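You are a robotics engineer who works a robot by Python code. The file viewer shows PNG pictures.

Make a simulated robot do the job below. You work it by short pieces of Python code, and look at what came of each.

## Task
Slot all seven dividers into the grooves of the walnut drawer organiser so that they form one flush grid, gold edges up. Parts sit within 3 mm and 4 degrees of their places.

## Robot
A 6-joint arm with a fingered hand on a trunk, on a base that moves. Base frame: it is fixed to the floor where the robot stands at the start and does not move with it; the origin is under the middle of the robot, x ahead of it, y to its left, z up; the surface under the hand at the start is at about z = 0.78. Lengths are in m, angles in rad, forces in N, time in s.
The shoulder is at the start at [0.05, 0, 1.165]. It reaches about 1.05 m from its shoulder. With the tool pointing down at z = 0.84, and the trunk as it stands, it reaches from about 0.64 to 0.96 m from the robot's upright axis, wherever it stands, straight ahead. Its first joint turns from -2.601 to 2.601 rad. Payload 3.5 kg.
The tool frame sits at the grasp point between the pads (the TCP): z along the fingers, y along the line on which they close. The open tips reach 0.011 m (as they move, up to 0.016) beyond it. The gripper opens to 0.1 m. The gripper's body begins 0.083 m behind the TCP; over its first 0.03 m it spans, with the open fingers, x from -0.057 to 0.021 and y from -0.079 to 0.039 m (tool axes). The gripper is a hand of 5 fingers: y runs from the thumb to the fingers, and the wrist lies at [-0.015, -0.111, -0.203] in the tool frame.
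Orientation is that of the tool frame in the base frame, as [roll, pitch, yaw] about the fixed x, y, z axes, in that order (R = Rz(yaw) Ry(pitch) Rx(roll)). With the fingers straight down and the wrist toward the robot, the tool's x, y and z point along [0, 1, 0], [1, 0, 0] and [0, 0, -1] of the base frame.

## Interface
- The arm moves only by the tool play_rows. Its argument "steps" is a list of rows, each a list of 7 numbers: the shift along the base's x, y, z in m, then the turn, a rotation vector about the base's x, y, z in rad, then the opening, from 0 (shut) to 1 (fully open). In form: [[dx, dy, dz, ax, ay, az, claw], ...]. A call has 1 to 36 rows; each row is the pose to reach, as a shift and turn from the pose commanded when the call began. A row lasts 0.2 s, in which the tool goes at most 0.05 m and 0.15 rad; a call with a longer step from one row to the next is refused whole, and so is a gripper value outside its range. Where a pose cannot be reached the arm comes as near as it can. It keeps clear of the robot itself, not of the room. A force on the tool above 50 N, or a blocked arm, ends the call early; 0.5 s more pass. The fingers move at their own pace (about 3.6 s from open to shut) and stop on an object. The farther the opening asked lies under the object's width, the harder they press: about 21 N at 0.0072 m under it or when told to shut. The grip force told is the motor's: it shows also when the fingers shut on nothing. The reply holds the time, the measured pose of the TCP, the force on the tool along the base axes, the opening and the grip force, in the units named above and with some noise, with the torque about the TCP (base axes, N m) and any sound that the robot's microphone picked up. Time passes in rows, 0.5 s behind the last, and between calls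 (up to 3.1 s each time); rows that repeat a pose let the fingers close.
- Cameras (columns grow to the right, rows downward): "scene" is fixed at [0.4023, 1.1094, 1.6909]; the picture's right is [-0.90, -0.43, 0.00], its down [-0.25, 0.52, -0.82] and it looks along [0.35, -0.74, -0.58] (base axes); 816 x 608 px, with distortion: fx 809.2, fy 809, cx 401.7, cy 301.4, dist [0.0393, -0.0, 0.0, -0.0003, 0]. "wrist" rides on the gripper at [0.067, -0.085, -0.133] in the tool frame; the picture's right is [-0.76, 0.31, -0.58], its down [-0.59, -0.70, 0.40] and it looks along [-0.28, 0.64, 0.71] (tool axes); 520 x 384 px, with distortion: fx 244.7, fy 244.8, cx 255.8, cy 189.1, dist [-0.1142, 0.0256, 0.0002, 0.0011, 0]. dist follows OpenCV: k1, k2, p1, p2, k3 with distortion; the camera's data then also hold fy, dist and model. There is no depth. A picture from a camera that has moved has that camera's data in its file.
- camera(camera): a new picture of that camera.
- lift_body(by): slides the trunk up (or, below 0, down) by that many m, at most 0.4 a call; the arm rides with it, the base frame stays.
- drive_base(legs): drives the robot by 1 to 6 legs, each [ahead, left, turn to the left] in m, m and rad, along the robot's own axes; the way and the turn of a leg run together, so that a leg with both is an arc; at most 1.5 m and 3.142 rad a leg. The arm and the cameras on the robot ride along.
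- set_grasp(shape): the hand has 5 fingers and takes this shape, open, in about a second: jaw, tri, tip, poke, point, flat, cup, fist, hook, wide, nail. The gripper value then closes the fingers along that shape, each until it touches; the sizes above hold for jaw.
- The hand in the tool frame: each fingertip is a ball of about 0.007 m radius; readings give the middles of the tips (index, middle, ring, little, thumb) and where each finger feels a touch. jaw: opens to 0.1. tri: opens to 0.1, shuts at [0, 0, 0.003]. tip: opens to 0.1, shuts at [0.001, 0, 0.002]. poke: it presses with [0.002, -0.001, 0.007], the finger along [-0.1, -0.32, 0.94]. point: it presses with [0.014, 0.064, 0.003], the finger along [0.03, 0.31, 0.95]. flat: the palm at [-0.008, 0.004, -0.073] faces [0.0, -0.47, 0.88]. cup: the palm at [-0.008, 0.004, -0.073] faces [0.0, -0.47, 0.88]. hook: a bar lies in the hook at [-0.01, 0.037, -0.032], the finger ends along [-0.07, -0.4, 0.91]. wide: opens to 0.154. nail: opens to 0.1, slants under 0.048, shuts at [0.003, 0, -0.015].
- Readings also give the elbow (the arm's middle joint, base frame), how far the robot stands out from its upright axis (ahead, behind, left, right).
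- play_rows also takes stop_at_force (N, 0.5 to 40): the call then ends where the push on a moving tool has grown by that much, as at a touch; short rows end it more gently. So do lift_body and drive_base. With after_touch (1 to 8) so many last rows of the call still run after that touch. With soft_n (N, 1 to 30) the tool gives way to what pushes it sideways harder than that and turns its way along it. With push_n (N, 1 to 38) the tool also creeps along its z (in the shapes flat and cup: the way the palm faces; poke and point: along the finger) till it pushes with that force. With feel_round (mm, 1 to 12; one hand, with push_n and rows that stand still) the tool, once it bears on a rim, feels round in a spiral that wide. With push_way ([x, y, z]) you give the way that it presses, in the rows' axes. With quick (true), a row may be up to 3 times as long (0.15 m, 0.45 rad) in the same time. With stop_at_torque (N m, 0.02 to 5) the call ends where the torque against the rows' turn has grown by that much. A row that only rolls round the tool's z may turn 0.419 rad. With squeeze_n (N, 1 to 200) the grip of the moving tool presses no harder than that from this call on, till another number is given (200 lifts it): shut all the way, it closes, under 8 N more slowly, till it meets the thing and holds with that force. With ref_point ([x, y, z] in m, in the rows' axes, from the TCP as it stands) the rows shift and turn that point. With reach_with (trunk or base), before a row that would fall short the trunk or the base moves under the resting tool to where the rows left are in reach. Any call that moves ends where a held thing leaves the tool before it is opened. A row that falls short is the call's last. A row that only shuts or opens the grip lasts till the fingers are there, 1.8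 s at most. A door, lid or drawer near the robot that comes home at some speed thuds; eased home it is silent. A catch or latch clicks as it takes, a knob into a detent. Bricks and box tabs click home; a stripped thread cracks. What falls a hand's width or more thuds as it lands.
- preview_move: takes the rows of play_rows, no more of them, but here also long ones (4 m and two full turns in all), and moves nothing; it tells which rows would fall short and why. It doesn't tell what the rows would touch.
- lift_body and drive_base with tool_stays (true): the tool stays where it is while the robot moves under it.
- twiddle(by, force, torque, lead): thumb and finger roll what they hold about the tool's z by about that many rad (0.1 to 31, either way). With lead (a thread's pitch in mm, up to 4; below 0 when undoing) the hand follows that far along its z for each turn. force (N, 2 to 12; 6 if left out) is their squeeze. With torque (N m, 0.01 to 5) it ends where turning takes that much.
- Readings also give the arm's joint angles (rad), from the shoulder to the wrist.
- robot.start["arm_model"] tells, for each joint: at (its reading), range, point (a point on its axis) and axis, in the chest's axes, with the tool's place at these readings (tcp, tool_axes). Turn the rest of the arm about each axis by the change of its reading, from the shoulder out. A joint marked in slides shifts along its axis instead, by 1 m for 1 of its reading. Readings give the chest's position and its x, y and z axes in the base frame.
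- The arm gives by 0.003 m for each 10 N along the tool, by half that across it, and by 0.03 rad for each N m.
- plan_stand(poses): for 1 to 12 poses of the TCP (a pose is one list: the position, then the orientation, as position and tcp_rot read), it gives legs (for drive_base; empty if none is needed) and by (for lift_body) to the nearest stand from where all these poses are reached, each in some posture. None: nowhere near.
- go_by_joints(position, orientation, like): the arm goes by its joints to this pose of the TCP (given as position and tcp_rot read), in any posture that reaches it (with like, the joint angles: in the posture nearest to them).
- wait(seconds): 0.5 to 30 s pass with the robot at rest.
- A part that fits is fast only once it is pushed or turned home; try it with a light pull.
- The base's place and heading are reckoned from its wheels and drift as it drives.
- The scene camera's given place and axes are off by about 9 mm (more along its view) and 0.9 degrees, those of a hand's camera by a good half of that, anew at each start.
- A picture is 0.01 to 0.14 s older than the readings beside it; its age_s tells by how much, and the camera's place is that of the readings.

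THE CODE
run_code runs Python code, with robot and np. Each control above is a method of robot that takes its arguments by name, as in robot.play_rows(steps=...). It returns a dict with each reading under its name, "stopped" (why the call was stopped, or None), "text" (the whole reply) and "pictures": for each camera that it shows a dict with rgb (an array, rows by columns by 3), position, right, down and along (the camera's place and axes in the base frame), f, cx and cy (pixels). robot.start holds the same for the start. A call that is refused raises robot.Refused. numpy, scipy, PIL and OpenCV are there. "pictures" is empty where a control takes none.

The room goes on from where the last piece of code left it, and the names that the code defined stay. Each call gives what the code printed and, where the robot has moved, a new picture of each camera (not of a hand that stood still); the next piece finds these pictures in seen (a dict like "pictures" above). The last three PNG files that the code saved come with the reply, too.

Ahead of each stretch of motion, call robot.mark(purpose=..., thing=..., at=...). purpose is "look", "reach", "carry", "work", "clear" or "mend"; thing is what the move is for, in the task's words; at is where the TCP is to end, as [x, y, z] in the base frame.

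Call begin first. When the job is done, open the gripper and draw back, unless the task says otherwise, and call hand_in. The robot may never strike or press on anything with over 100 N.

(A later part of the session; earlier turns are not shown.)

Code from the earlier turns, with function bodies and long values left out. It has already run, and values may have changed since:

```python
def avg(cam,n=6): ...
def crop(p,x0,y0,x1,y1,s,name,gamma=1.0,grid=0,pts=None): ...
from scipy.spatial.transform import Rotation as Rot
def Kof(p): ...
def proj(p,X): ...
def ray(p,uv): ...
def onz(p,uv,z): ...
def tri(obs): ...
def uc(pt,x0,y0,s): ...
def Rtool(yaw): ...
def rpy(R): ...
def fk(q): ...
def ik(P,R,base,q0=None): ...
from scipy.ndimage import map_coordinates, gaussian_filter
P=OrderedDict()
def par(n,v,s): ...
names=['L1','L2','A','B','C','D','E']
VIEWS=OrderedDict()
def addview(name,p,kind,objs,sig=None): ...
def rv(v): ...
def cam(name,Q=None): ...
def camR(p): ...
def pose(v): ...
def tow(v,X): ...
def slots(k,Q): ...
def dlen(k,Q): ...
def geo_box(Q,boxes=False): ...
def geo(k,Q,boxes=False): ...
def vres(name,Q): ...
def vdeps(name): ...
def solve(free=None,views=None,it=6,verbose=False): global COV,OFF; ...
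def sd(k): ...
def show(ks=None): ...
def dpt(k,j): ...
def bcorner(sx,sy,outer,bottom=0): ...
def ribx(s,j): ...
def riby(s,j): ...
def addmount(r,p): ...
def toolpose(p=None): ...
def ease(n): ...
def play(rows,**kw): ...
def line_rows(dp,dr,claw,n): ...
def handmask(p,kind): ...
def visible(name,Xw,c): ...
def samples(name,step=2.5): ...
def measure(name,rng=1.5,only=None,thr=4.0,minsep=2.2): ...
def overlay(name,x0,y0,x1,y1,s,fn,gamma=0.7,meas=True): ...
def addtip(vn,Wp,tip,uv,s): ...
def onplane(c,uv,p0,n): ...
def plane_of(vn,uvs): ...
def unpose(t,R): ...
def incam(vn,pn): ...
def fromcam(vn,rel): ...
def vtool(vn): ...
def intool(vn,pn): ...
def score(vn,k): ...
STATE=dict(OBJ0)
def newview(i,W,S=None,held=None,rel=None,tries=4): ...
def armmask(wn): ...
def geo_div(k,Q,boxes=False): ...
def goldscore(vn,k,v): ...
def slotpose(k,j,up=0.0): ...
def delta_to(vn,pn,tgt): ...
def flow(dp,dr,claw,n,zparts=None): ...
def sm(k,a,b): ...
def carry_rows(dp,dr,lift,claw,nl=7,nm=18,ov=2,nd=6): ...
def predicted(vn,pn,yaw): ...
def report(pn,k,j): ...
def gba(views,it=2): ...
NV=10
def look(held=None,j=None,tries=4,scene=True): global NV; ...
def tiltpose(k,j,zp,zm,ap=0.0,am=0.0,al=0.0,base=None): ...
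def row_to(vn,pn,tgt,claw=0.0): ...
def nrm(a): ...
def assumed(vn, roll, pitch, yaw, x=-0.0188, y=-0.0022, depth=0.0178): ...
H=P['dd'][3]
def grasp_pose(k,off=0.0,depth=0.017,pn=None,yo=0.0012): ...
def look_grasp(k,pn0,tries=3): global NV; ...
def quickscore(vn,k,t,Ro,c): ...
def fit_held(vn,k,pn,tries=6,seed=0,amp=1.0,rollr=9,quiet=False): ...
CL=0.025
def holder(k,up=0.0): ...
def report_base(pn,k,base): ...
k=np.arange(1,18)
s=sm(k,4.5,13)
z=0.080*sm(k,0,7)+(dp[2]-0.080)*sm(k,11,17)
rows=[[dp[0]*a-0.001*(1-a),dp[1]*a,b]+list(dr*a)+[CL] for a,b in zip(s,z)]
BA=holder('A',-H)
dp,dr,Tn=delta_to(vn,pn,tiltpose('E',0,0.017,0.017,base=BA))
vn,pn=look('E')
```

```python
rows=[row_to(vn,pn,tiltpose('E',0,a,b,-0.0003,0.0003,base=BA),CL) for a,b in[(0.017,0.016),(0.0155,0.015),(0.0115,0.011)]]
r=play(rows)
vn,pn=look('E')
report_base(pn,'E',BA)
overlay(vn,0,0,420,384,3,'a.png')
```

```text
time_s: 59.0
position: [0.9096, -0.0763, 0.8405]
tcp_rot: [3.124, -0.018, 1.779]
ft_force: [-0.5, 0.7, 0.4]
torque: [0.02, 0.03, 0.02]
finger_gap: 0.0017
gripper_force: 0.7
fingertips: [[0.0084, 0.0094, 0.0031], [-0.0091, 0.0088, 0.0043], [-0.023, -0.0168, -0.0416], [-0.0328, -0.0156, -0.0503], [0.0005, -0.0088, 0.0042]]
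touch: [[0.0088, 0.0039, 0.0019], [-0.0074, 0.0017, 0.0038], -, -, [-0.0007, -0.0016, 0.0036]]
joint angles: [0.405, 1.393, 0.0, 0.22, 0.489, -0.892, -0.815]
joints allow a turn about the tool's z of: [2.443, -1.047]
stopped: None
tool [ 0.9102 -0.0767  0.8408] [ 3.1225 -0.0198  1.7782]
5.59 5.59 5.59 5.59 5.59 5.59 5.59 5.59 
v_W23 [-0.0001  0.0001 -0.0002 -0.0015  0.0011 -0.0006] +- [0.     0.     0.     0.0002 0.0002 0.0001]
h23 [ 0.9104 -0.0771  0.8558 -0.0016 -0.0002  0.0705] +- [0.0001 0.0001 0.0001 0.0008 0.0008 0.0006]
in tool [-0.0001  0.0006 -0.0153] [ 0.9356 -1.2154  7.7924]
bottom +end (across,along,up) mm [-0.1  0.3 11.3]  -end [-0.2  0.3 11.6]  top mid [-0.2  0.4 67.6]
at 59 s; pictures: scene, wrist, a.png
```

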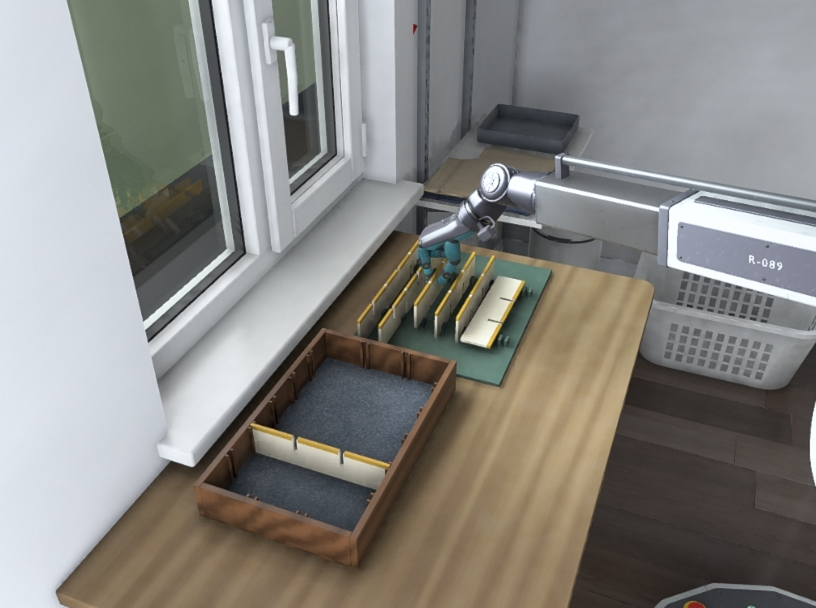

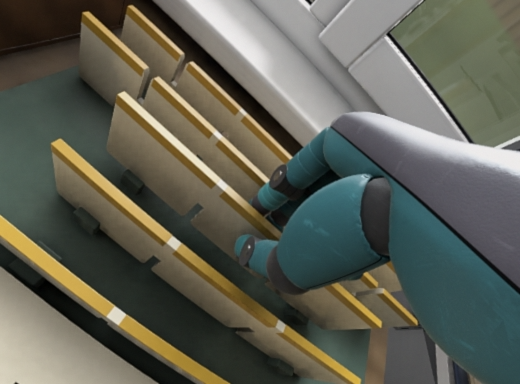

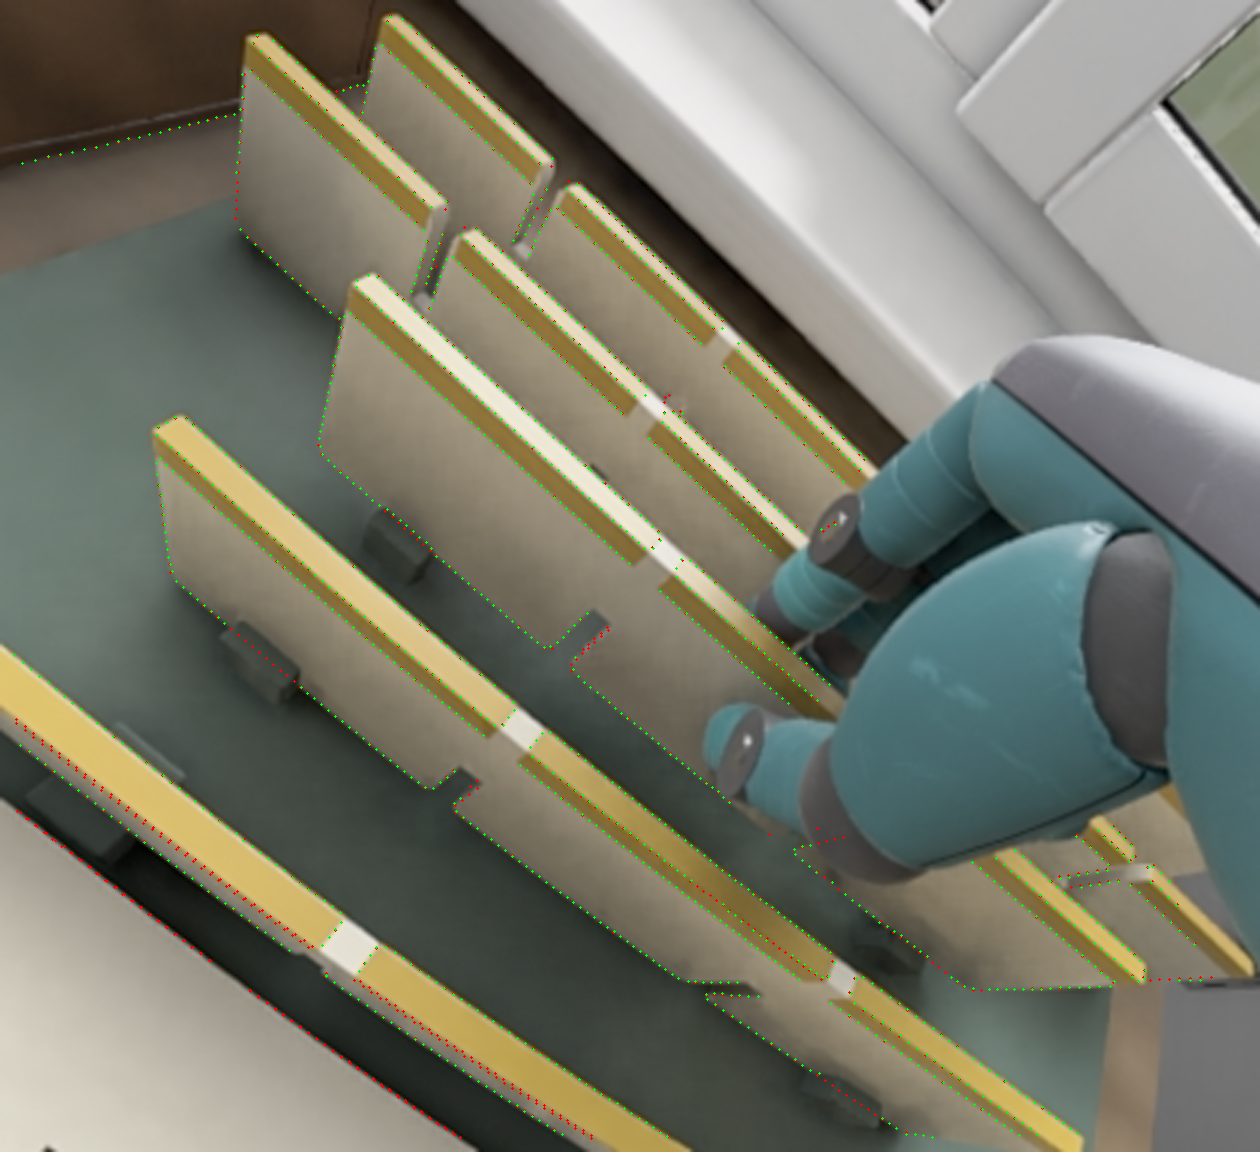

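```python
r0=row_to(vn,pn,tiltpose('E',0,-0.0005,-0.0005,base=BA),CL)
rows=line_rows(r0[:3],r0[3:6],CL,3)+[r0[:6]+[0.13]]
r=play(rows)
par('a_E',P['d_A'],np.array([.005,.003,.001,.002,.1,.01]));STATE['E']='a_E'
T,R=vtool(vn);T=T+r0[:3];R=rv(r0[3:6])@R
MAT=np.mean([P['d_'+k][2] for k in names])-H
yD=P['f_D'][5];ex=np.array([np.cos(yD),np.sin(yD),0]);ey=np.array([-np.sin(yD),np.cos(yD),0]);ez=np.array([0,0,1.])
O=P['f_D'][:3]+0.0287*ex;O[2]=MAT
def Rtilt(deg): return rv(-ey*np.radians(deg))@Rtool(yD)
def thumb_at(x,h,deg,tip): return O+ex*x+ez*h-Rtilt(deg)@np.array(tip)
tip0=[0,-0.0215,0.003]
G=thumb_at(-0.044,0.017,45,tip0);dp=G-T;dr=Rot.from_matrix(Rtilt(45)@R.T).as_rotvec();print(MAT,G,dp,dr,Rtilt(45))
k=np.arange(1,21);s=sm(k,3.5,15);up=0.062;z=up*sm(k,0,6)+(dp[2]-up)*sm(k,11.5,20)
rows=[[dp[0]*a,dp[1]*a,b]+list(dr*a)+[0.13 if i<4 else 0.26] for i,(a,b) in enumerate(zip(s,z))]
print(np.array(rows)[:,:3]+T)
print(robot.preview_move(steps=[[float(x) for x in q] for q in rows])['text'])
q=None
for w in rows[::3]+rows[-1:]:
    q,c=ik(T+w[:3],rv(w[3:6])@R,np.array([0.119,0.15,1.1645]),q);print(q,round(c,8))
```

```text
time_s: 61.1
position: [0.9112, -0.0768, 0.8288]
tcp_rot: [3.124, -0.018, 1.779]
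ft_force: [-0.1, 0.3, -0.5]
torque: [-0.01, 0.03, 0.03]
finger_gap: 0.0128
gripper_force: 0.0
fingertips: [[0.0091, 0.0129, 0.0042], [-0.0094, 0.0138, 0.0038], [-0.0234, -0.0174, -0.0415], [-0.0328, -0.0158, -0.0492], [0.0003, -0.0138, 0.0024]]
joint angles: [0.405, 1.375, 0.0, 0.222, 0.496, -0.876, -0.826]
joints allow a turn about the tool's z of: [2.443, -1.047]
stopped: None
tool [ 0.9109 -0.0774  0.8284] [ 3.1227 -0.0181  1.7784]
0.7882748677839911 [ 0.7597 -0.0773  0.8226] [-0.1505 -0.0001 -0.006 ] [ 0.0795 -0.7647 -0.1575] [[-0.0495  0.7062  0.7062]
 [ 0.9988  0.035   0.035 ]
 [-0.      0.7071 -0.7071]]
[[ 0.9102 -0.0771  0.8332]
 [ 0.9102 -0.0771  0.8447]
 [ 0.9102 -0.0771  0.8596]
 [ 0.9094 -0.0771  0.8745]
 [ 0.9032 -0.0772  0.886 ]
 [ 0.8919 -0.0772  0.8906]
 [ 0.8769 -0.0772  0.8906]
 [ 0.8591 -0.0772  0.8906]
 [ 0.8399 -0.0772  0.8906]
 [ 0.8203 -0.0772  0.8906]
 [ 0.8017 -0.0772  0.8906]
 [ 0.7851 -0.0773  0.8899]
 [ 0.7718 -0.0773  0.885 ]
 [ 0.7629 -0.0773  0.8764]
 [ 0.7597 -0.0773  0.8655]
 [ 0.7597 -0.0773  0.8536]
 [ 0.7597 -0.0773  0.842 ]
 [ 0.7597 -0.0773  0.8321]
 [ 0.7597 -0.0773  0.8252]
 [ 0.7597 -0.0773  0.8226]]
every row is in reach
fingertips at the last pose, as now bent (base frame): [[0.771, -0.068, 0.829], [0.773, -0.086, 0.829], [0.72, -0.102, 0.839], [0.715, -0.113, 0.846], [0.752, -0.078, 0.81]]
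[ 0.4025  1.3829  0.      0.2194  0.4929 -0.8833 -0.8221] 0.0
[ 0.4034  1.4406  0.      0.2114  0.4755 -0.9313 -0.7907] 0.0
[ 0.4429  1.4197  0.      0.1528  0.6445 -0.8008 -0.9243] 0.0
[ 0.5175  1.3055  0.      0.0707  1.1656 -0.6148 -1.4005] 0.0
[ 0.5844  1.1608  0.      0.0246  1.7862 -0.6486 -1.9911] 0.0
[ 0.6008  1.068   0.      0.0307  1.9776 -0.7116 -2.1932] 0.0
[ 0.6008  1.0207  0.      0.045   2.0265 -0.7314 -2.2584] 0.0
[ 0.6008  1.0164  0.      0.0464  2.0308 -0.7332 -2.264 ] 0.0
at 61 s; pictures: scene, wrist
```

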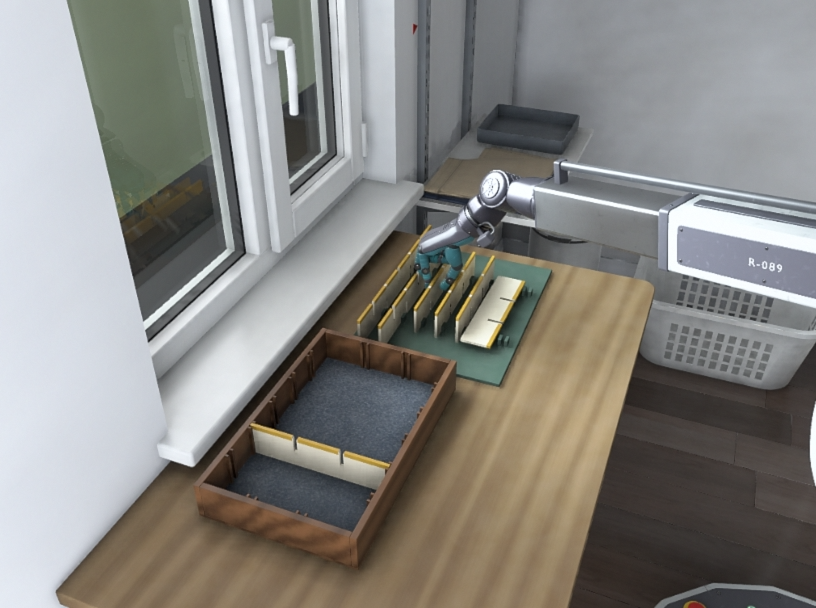

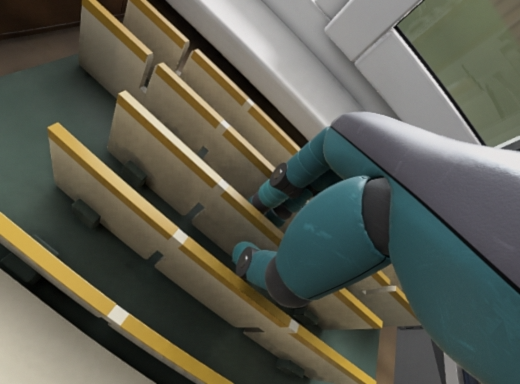

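```python
robot.mark(purpose='mend',thing='fallen short divider',at=[float(x) for x in G])
r=play(rows)
vn,pn=look()
for rng in (3,2,1.2):
    measure(vn,rng);measure('S%d'%NV,min(rng,2));solve(['a_E','v_'+vn,'f_D'],[vn,'S%d'%NV,'W19'])
show()
def tipsrel(vn,r):
    T,R=vtool(vn);X=T+np.array(r['fingertips'])@R.T-O;return 1000*np.c_[X@ex,X@ey,X@ez].round(4)
print(tipsrel(vn,r))
overlay(vn,0,0,420,384,3,'a.png');crop(VIEWS['S%d'%NV]['p'],430,220,730,400,4,'b.png')
```

```text
time_s: 65.4
position: [0.7592, -0.0767, 0.8222]
tcp_rot: [2.352, 0.004, 1.622]
ft_force: [-0.9, 0.4, -0.7]
torque: [0.01, -0.01, 0.0]
finger_gap: 0.0254
gripper_force: 0.1
fingertips: [[0.0096, 0.0212, 0.0042], [-0.0096, 0.0199, 0.0028], [-0.0235, -0.0169, -0.0402], [-0.0329, -0.0153, -0.0487], [0.0003, -0.0208, 0.0035]]
joint angles: [0.604, 1.016, 0.0, 0.049, 2.035, -0.735, -2.271]
joints allow a turn about the tool's z of: [0.698, -1.92]
stopped: None
tool [ 0.76   -0.0772  0.8227] [2.3524 0.0045 1.6223]
v_W24 [-0.0015 -0.0005  0.0005  0.0002  0.0013 -0.002 ] +- [0.0001 0.0001 0.0001 0.0003 0.0004 0.0003]
a_E [ 0.911  -0.0783  0.8444 -0.0001  0.0026  0.0704] +- [0.0006 0.0013 0.0009 0.0017 0.004  0.0012]
v_W24 [-0.001  -0.0004  0.0004 -0.0017  0.0005 -0.0014] +- [0.0001 0.0001 0.0001 0.0005 0.0006 0.0004]
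f_D [ 0.7617 -0.0771  0.805  -0.0036 -1.5718  0.051 ] +- [0.0001 0.     0.0001 0.001  0.0009 0.0007]
[[-13.9   9.1  46.9]
 [-15.8 -10.1  47.1]
 [-72.2 -24.   51.3]
 [-77.1 -33.3  58.5]
 [-44.   -0.4  17.6]]
at 65 s; pictures: scene, wrist, a.png, b.png
```

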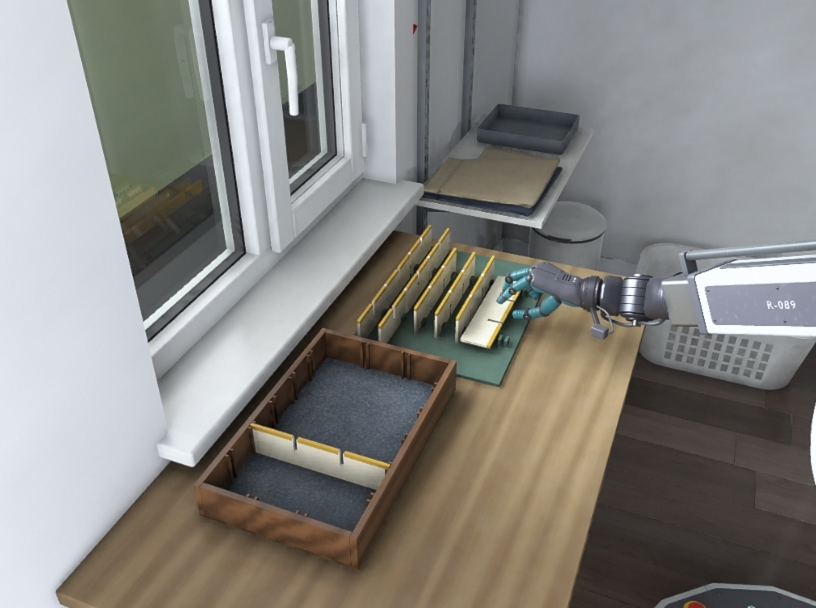

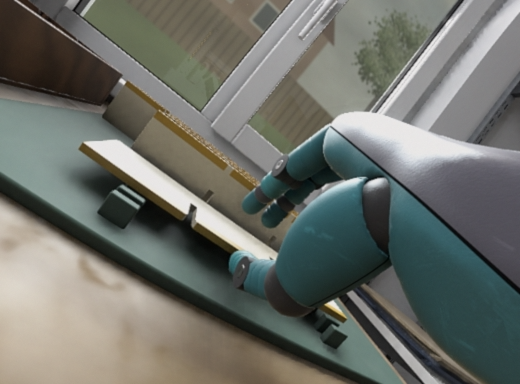

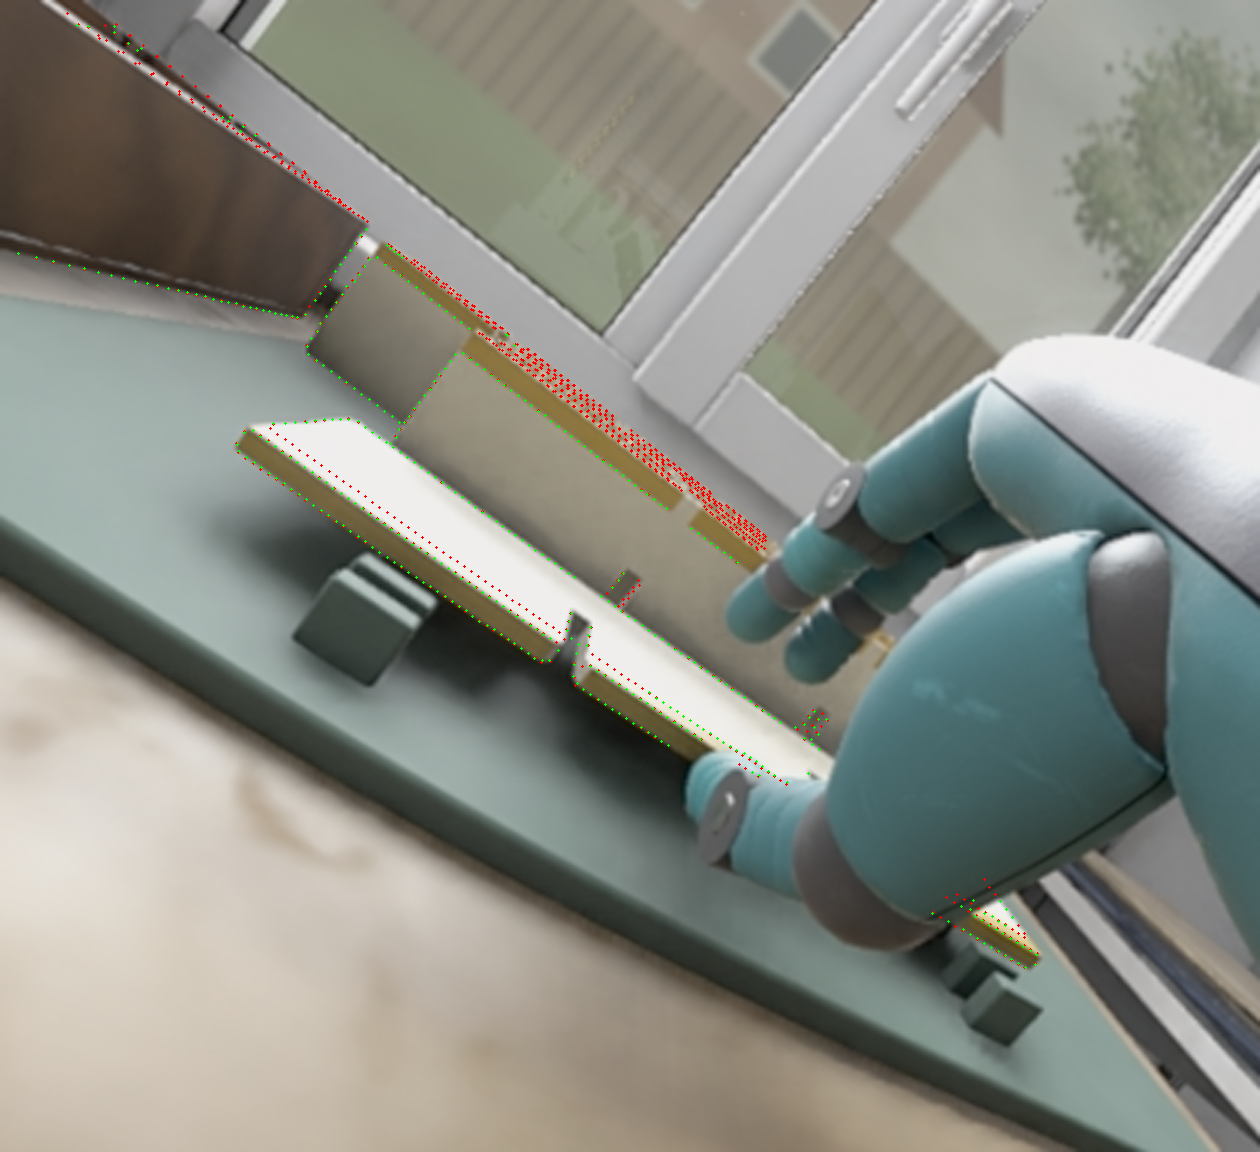

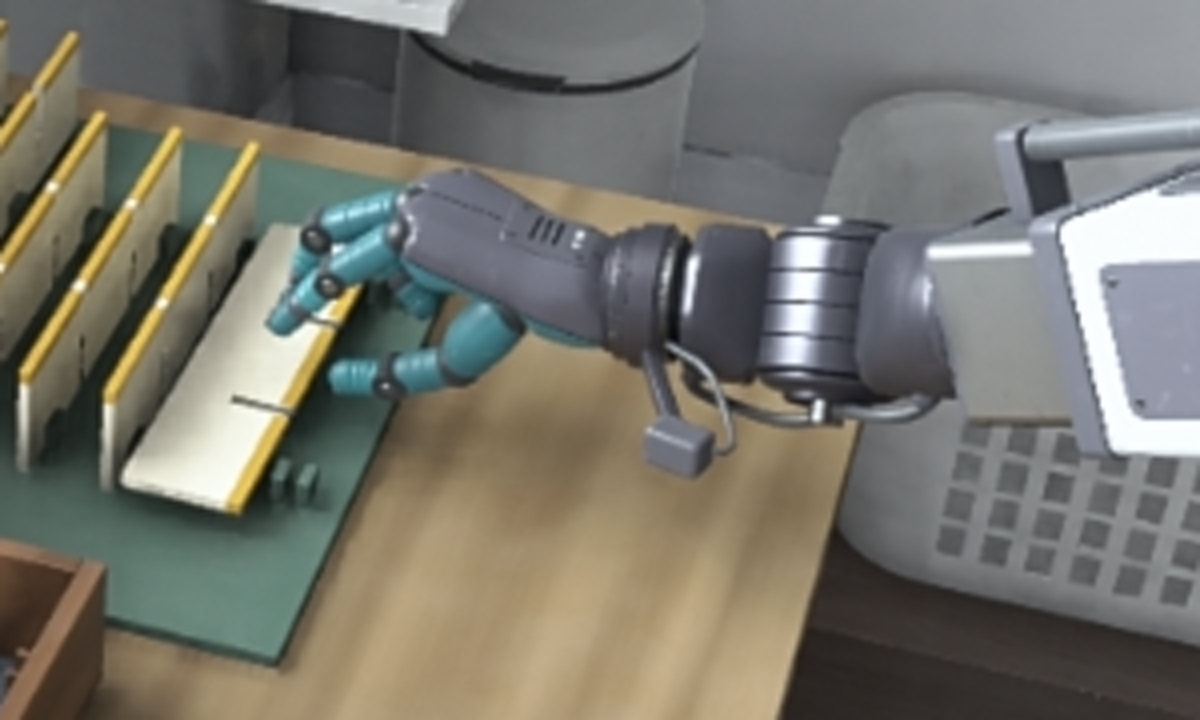

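```python
def thumb_rows(vn,r,path,claw):
    t=tipsrel(vn,r)[4]/1000
    return [list(ex*(x/1000-t[0])+ez*(h/1000-t[2]))+[0,0,0,claw] for x,h in path]
r=play(thumb_rows(vn,r,[(-43.5,13),(-41,9),(-37,7.6),(-32,7.5),(-27,7.7),(-22,8.7),(-17,10.3),(-13,12.5),(-10,15.5)],0.26),stop_at_force=6)
vn,pn=look()
print(tipsrel(vn,r))
crop(VIEWS[vn]['p'],0,60,400,384,3,'a.png',0.7);crop(VIEWS['S%d'%NV]['p'],440,240,580,370,8,'b.png',0.8)
```

```text
time_s: 67.6
position: [0.7938, -0.0751, 0.8208]
tcp_rot: [2.352, 0.004, 1.622]
ft_force: [0.1, 0.2, 0.5]
torque: [0.01, 0.01, -0.02]
finger_gap: 0.0256
gripper_force: 0.1
fingertips: [[0.0096, 0.0212, 0.0042], [-0.0096, 0.0199, 0.0028], [-0.0235, -0.0169, -0.0402], [-0.0329, -0.0153, -0.0487], [0.0003, -0.0208, 0.0035]]
joint angles: [0.559, 1.04, 0.0, 0.072, 2.051, -0.691, -2.262]
joints allow a turn about the tool's z of: [0.524, -1.92]
stopped: None
tool [ 0.792  -0.0767  0.8207] [2.3536 0.0042 1.6209]
v_W25 [-0.0023  0.0005  0.0007 -0.002  -0.0007 -0.0013] +- [0.0001 0.0001 0.0001 0.0004 0.0005 0.0004]
[[ 16.9   9.   45.3]
 [ 15.  -10.2  45.5]
 [-41.4 -24.   49.8]
 [-46.3 -33.4  57. ]
 [-13.2  -0.4  16.1]]
at 68 s; pictures: scene, wrist, a.png, b.png
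```

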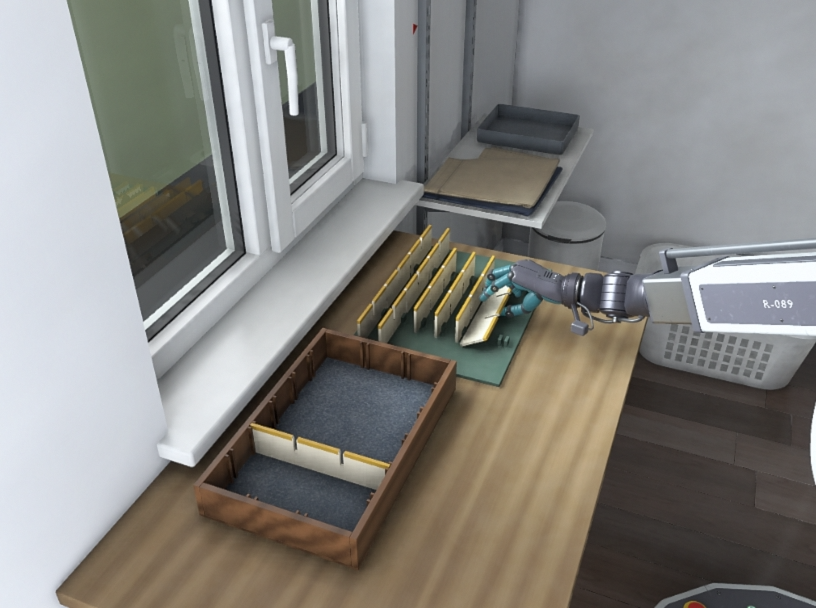

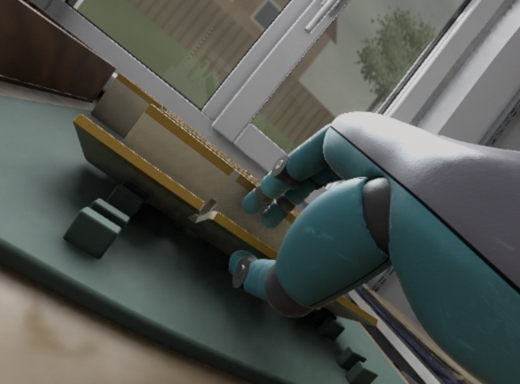

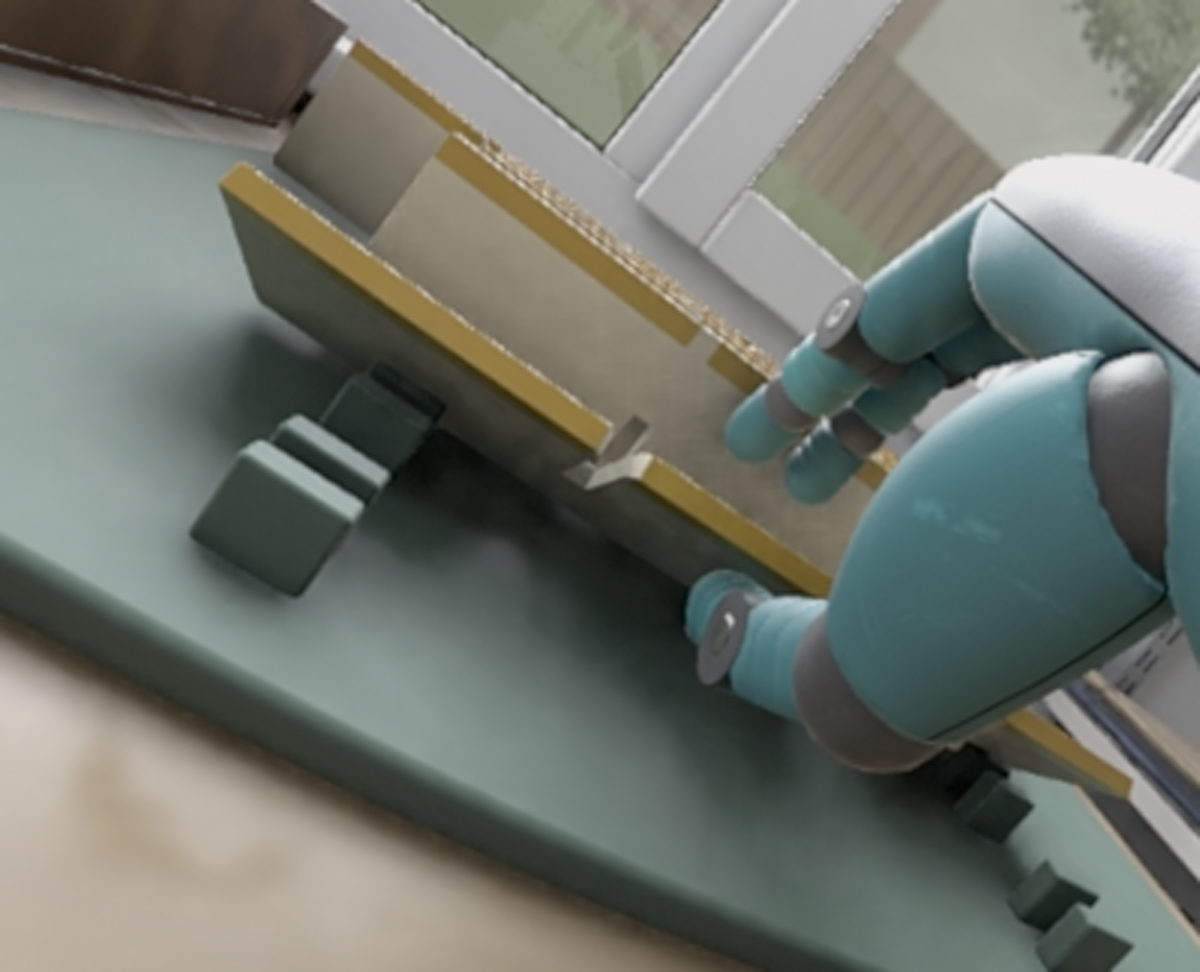

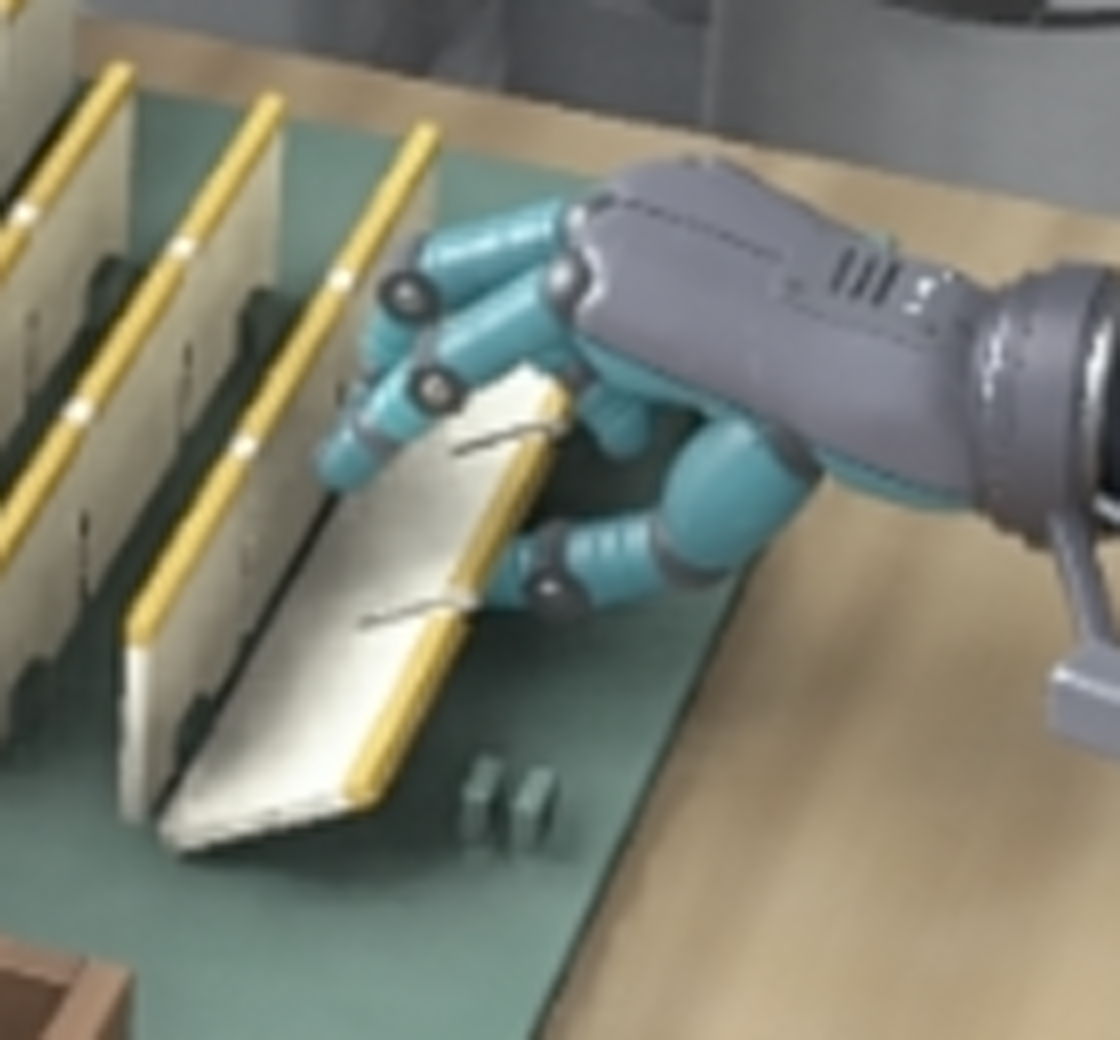

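```python
sn='S%d'%NV
par(pn,np.r_[O+ex*(-0.018)+ez*0.032,0,-1.0,0.06],np.array([.02]*3+[.3]*3))
for v in (vn,sn): VIEWS[v]['objs']['D']=pn;VIEWS[v]['ed']=[e for e in VIEWS[v]['ed'] if e[0]!='D']
def dc(sx,sy,b): return lambda Q:np.array([sx*Q['dd'][2]/2,sy*Q['dd'][0]/2,-b*Q['dd'][3]])
VIEWS[vn]['pts']=[('D',dc(-1,1,0),uc((219,185),0,60,3),1),('D',dc(1,1,0),uc((243,163),0,60,3),1),('D',dc(-1,1,1),uc((259,300),0,60,3),1),('D',dc(-1,-1,0),uc((1124,800),0,60,3),1)]
VIEWS[sn]['pts']=[('D',dc(1,1,1),uc((160,832),440,240,8),1),('D',dc(-1,1,0),uc((378,805),440,240,8),1)]
solve([pn],[vn,sn],it=40)
for rng in (2.5,1.5,1.2):
    measure(vn,rng);measure(sn,1.2);solve([pn,'v_'+vn],[vn,sn])
show();print(*intool(vn,pn));print(tipsrel(vn,r))
def drel(pn):
    X=tow(P[pn],[dc(-1,s,b)(P) for b in(0,1) for s in(1,-1)])-O;return 1000*np.c_[X@ex,X@ey,X@ez].round(4)
print(drel(pn))
overlay(vn,0,0,420,384,3,'a.png');overlay(sn,440,240,580,370,8,'b.png')
```

```text
h25 [ 0.7715 -0.0774  0.8223 -0.0015 -1.0185  0.0706] +- [0.0001 0.0001 0.0001 0.0008 0.001  0.0009]
v_W25 [ 0.0001  0.001   0.0007 -0.0018  0.0006  0.0001] +- [0.0001 0.0001 0.0001 0.0005 0.0007 0.0004]
[-0.0006 -0.014  -0.0152] [-13.2516   1.0562  -0.4867]
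[[ 19.4   9.6  45.1]
 [ 17.5  -9.6  45.3]
 [-38.9 -23.5  49.7]
 [-43.8 -32.9  56.9]
 [-10.7   0.1  15.9]]
[[ -22.9  112.5   31.6]
 [ -18.3 -114.    31.9]
 [  24.9  113.5    2.1]
 [  29.5 -113.1    2.4]]
at 68 s; pictures: a.png, b.png
```

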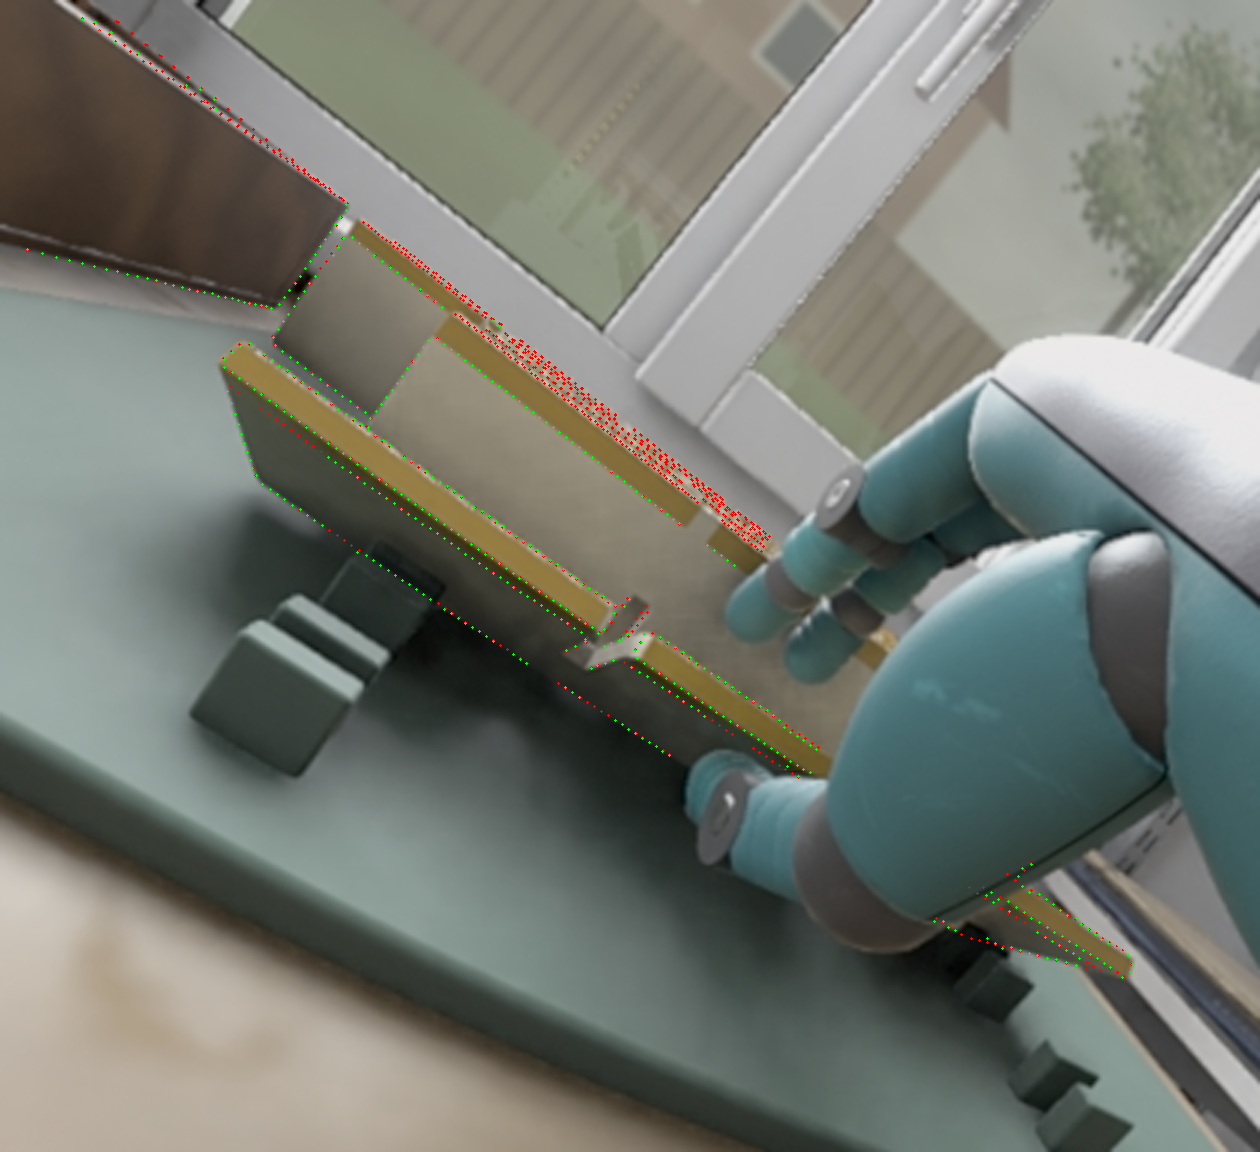

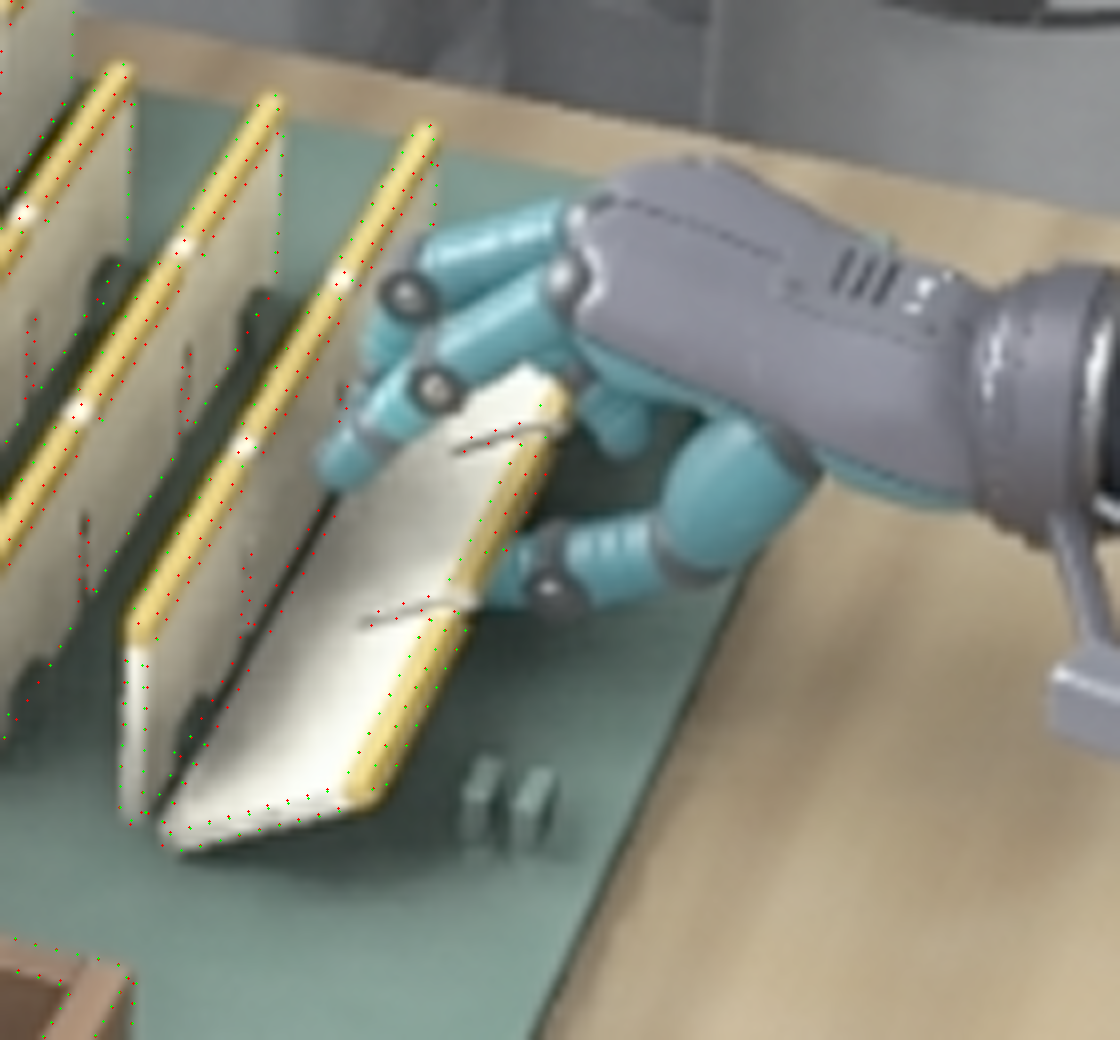

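```python
T,R=vtool(vn)
G=O+ex*0.0029+ez*0.0318;RG=rv([0,0,0.0706-yD])@Rtilt(40)
dp=G-T;dr=Rot.from_matrix(RG@R.T).as_rotvec();print(dp,dr)
rows=line_rows(dp,dr,0.14,3);rows.append(rows[-1][:6]+[0.0])
r=play(rows)
NV+=1;W=avg('wrist',6);S=avg('scene',2)
newview(NV,W,S,'D',incam(vn,assumed(vn,0,0,0,x=-0.0005,y=0.0005,depth=0.017)),4);vn,pn='W%d'%NV,'h%d'%NV
print(drel(pn))
overlay(vn,0,0,420,384,3,'a.png');overlay('S%d'%NV,440,240,580,370,8,'b.png')
```

```text
[ 0.0014  0.0002 -0.0013] [0.0006 0.0894 0.0201]
time_s: 69.2
position: [0.7942, -0.0754, 0.8192]
tcp_rot: [2.442, -0.003, 1.647]
ft_force: [-1.0, 0.2, 1.7]
torque: [-0.01, -0.07, -0.02]
finger_gap: 0.0091
gripper_force: 21.7
fingertips: [[0.0078, 0.0088, 0.003], [-0.0079, 0.01, 0.0012], [-0.0226, -0.0189, -0.0506], [-0.032, -0.0182, -0.0586], [0.0004, -0.0049, -0.0003]]
touch: [[0.0083, 0.0051, 0.0021], [-0.0072, 0.005, 0.0012], -, -, [0.0012, 0.0005, 0.0003]]
joint angles: [0.56, 1.077, 0.0, 0.072, 1.862, -0.648, -2.091]
joints allow a turn about the tool's z of: [0.524, -2.094]
stopped: None
tool [ 0.7952 -0.0771  0.8198] [ 2.4428 -0.0037  1.6452]
2.67 3.7 3.75 3.66 2.75 4.81 4.81 4.71 
v_W26 [-0.0007  0.0012  0.0003 -0.0022  0.001   0.0018] +- [0.0003 0.0002 0.0001 0.0005 0.0007 0.0006]
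h26 [ 0.7859 -0.077   0.8367  0.0016 -0.6038  0.0634] +- [0.0003 0.0002 0.0001 0.0007 0.0013 0.001 ]
in tool [-0.0006  0.004  -0.0184] [ 5.3771 -0.4328  0.5641]
[[  -8.6  112.2   47.1]
 [  -5.3 -114.3   46.8]
 [  23.3  112.8    0.9]
 [  26.5 -113.8    0.6]]
at 69 s; pictures: scene, wrist, a.png, b.png
```

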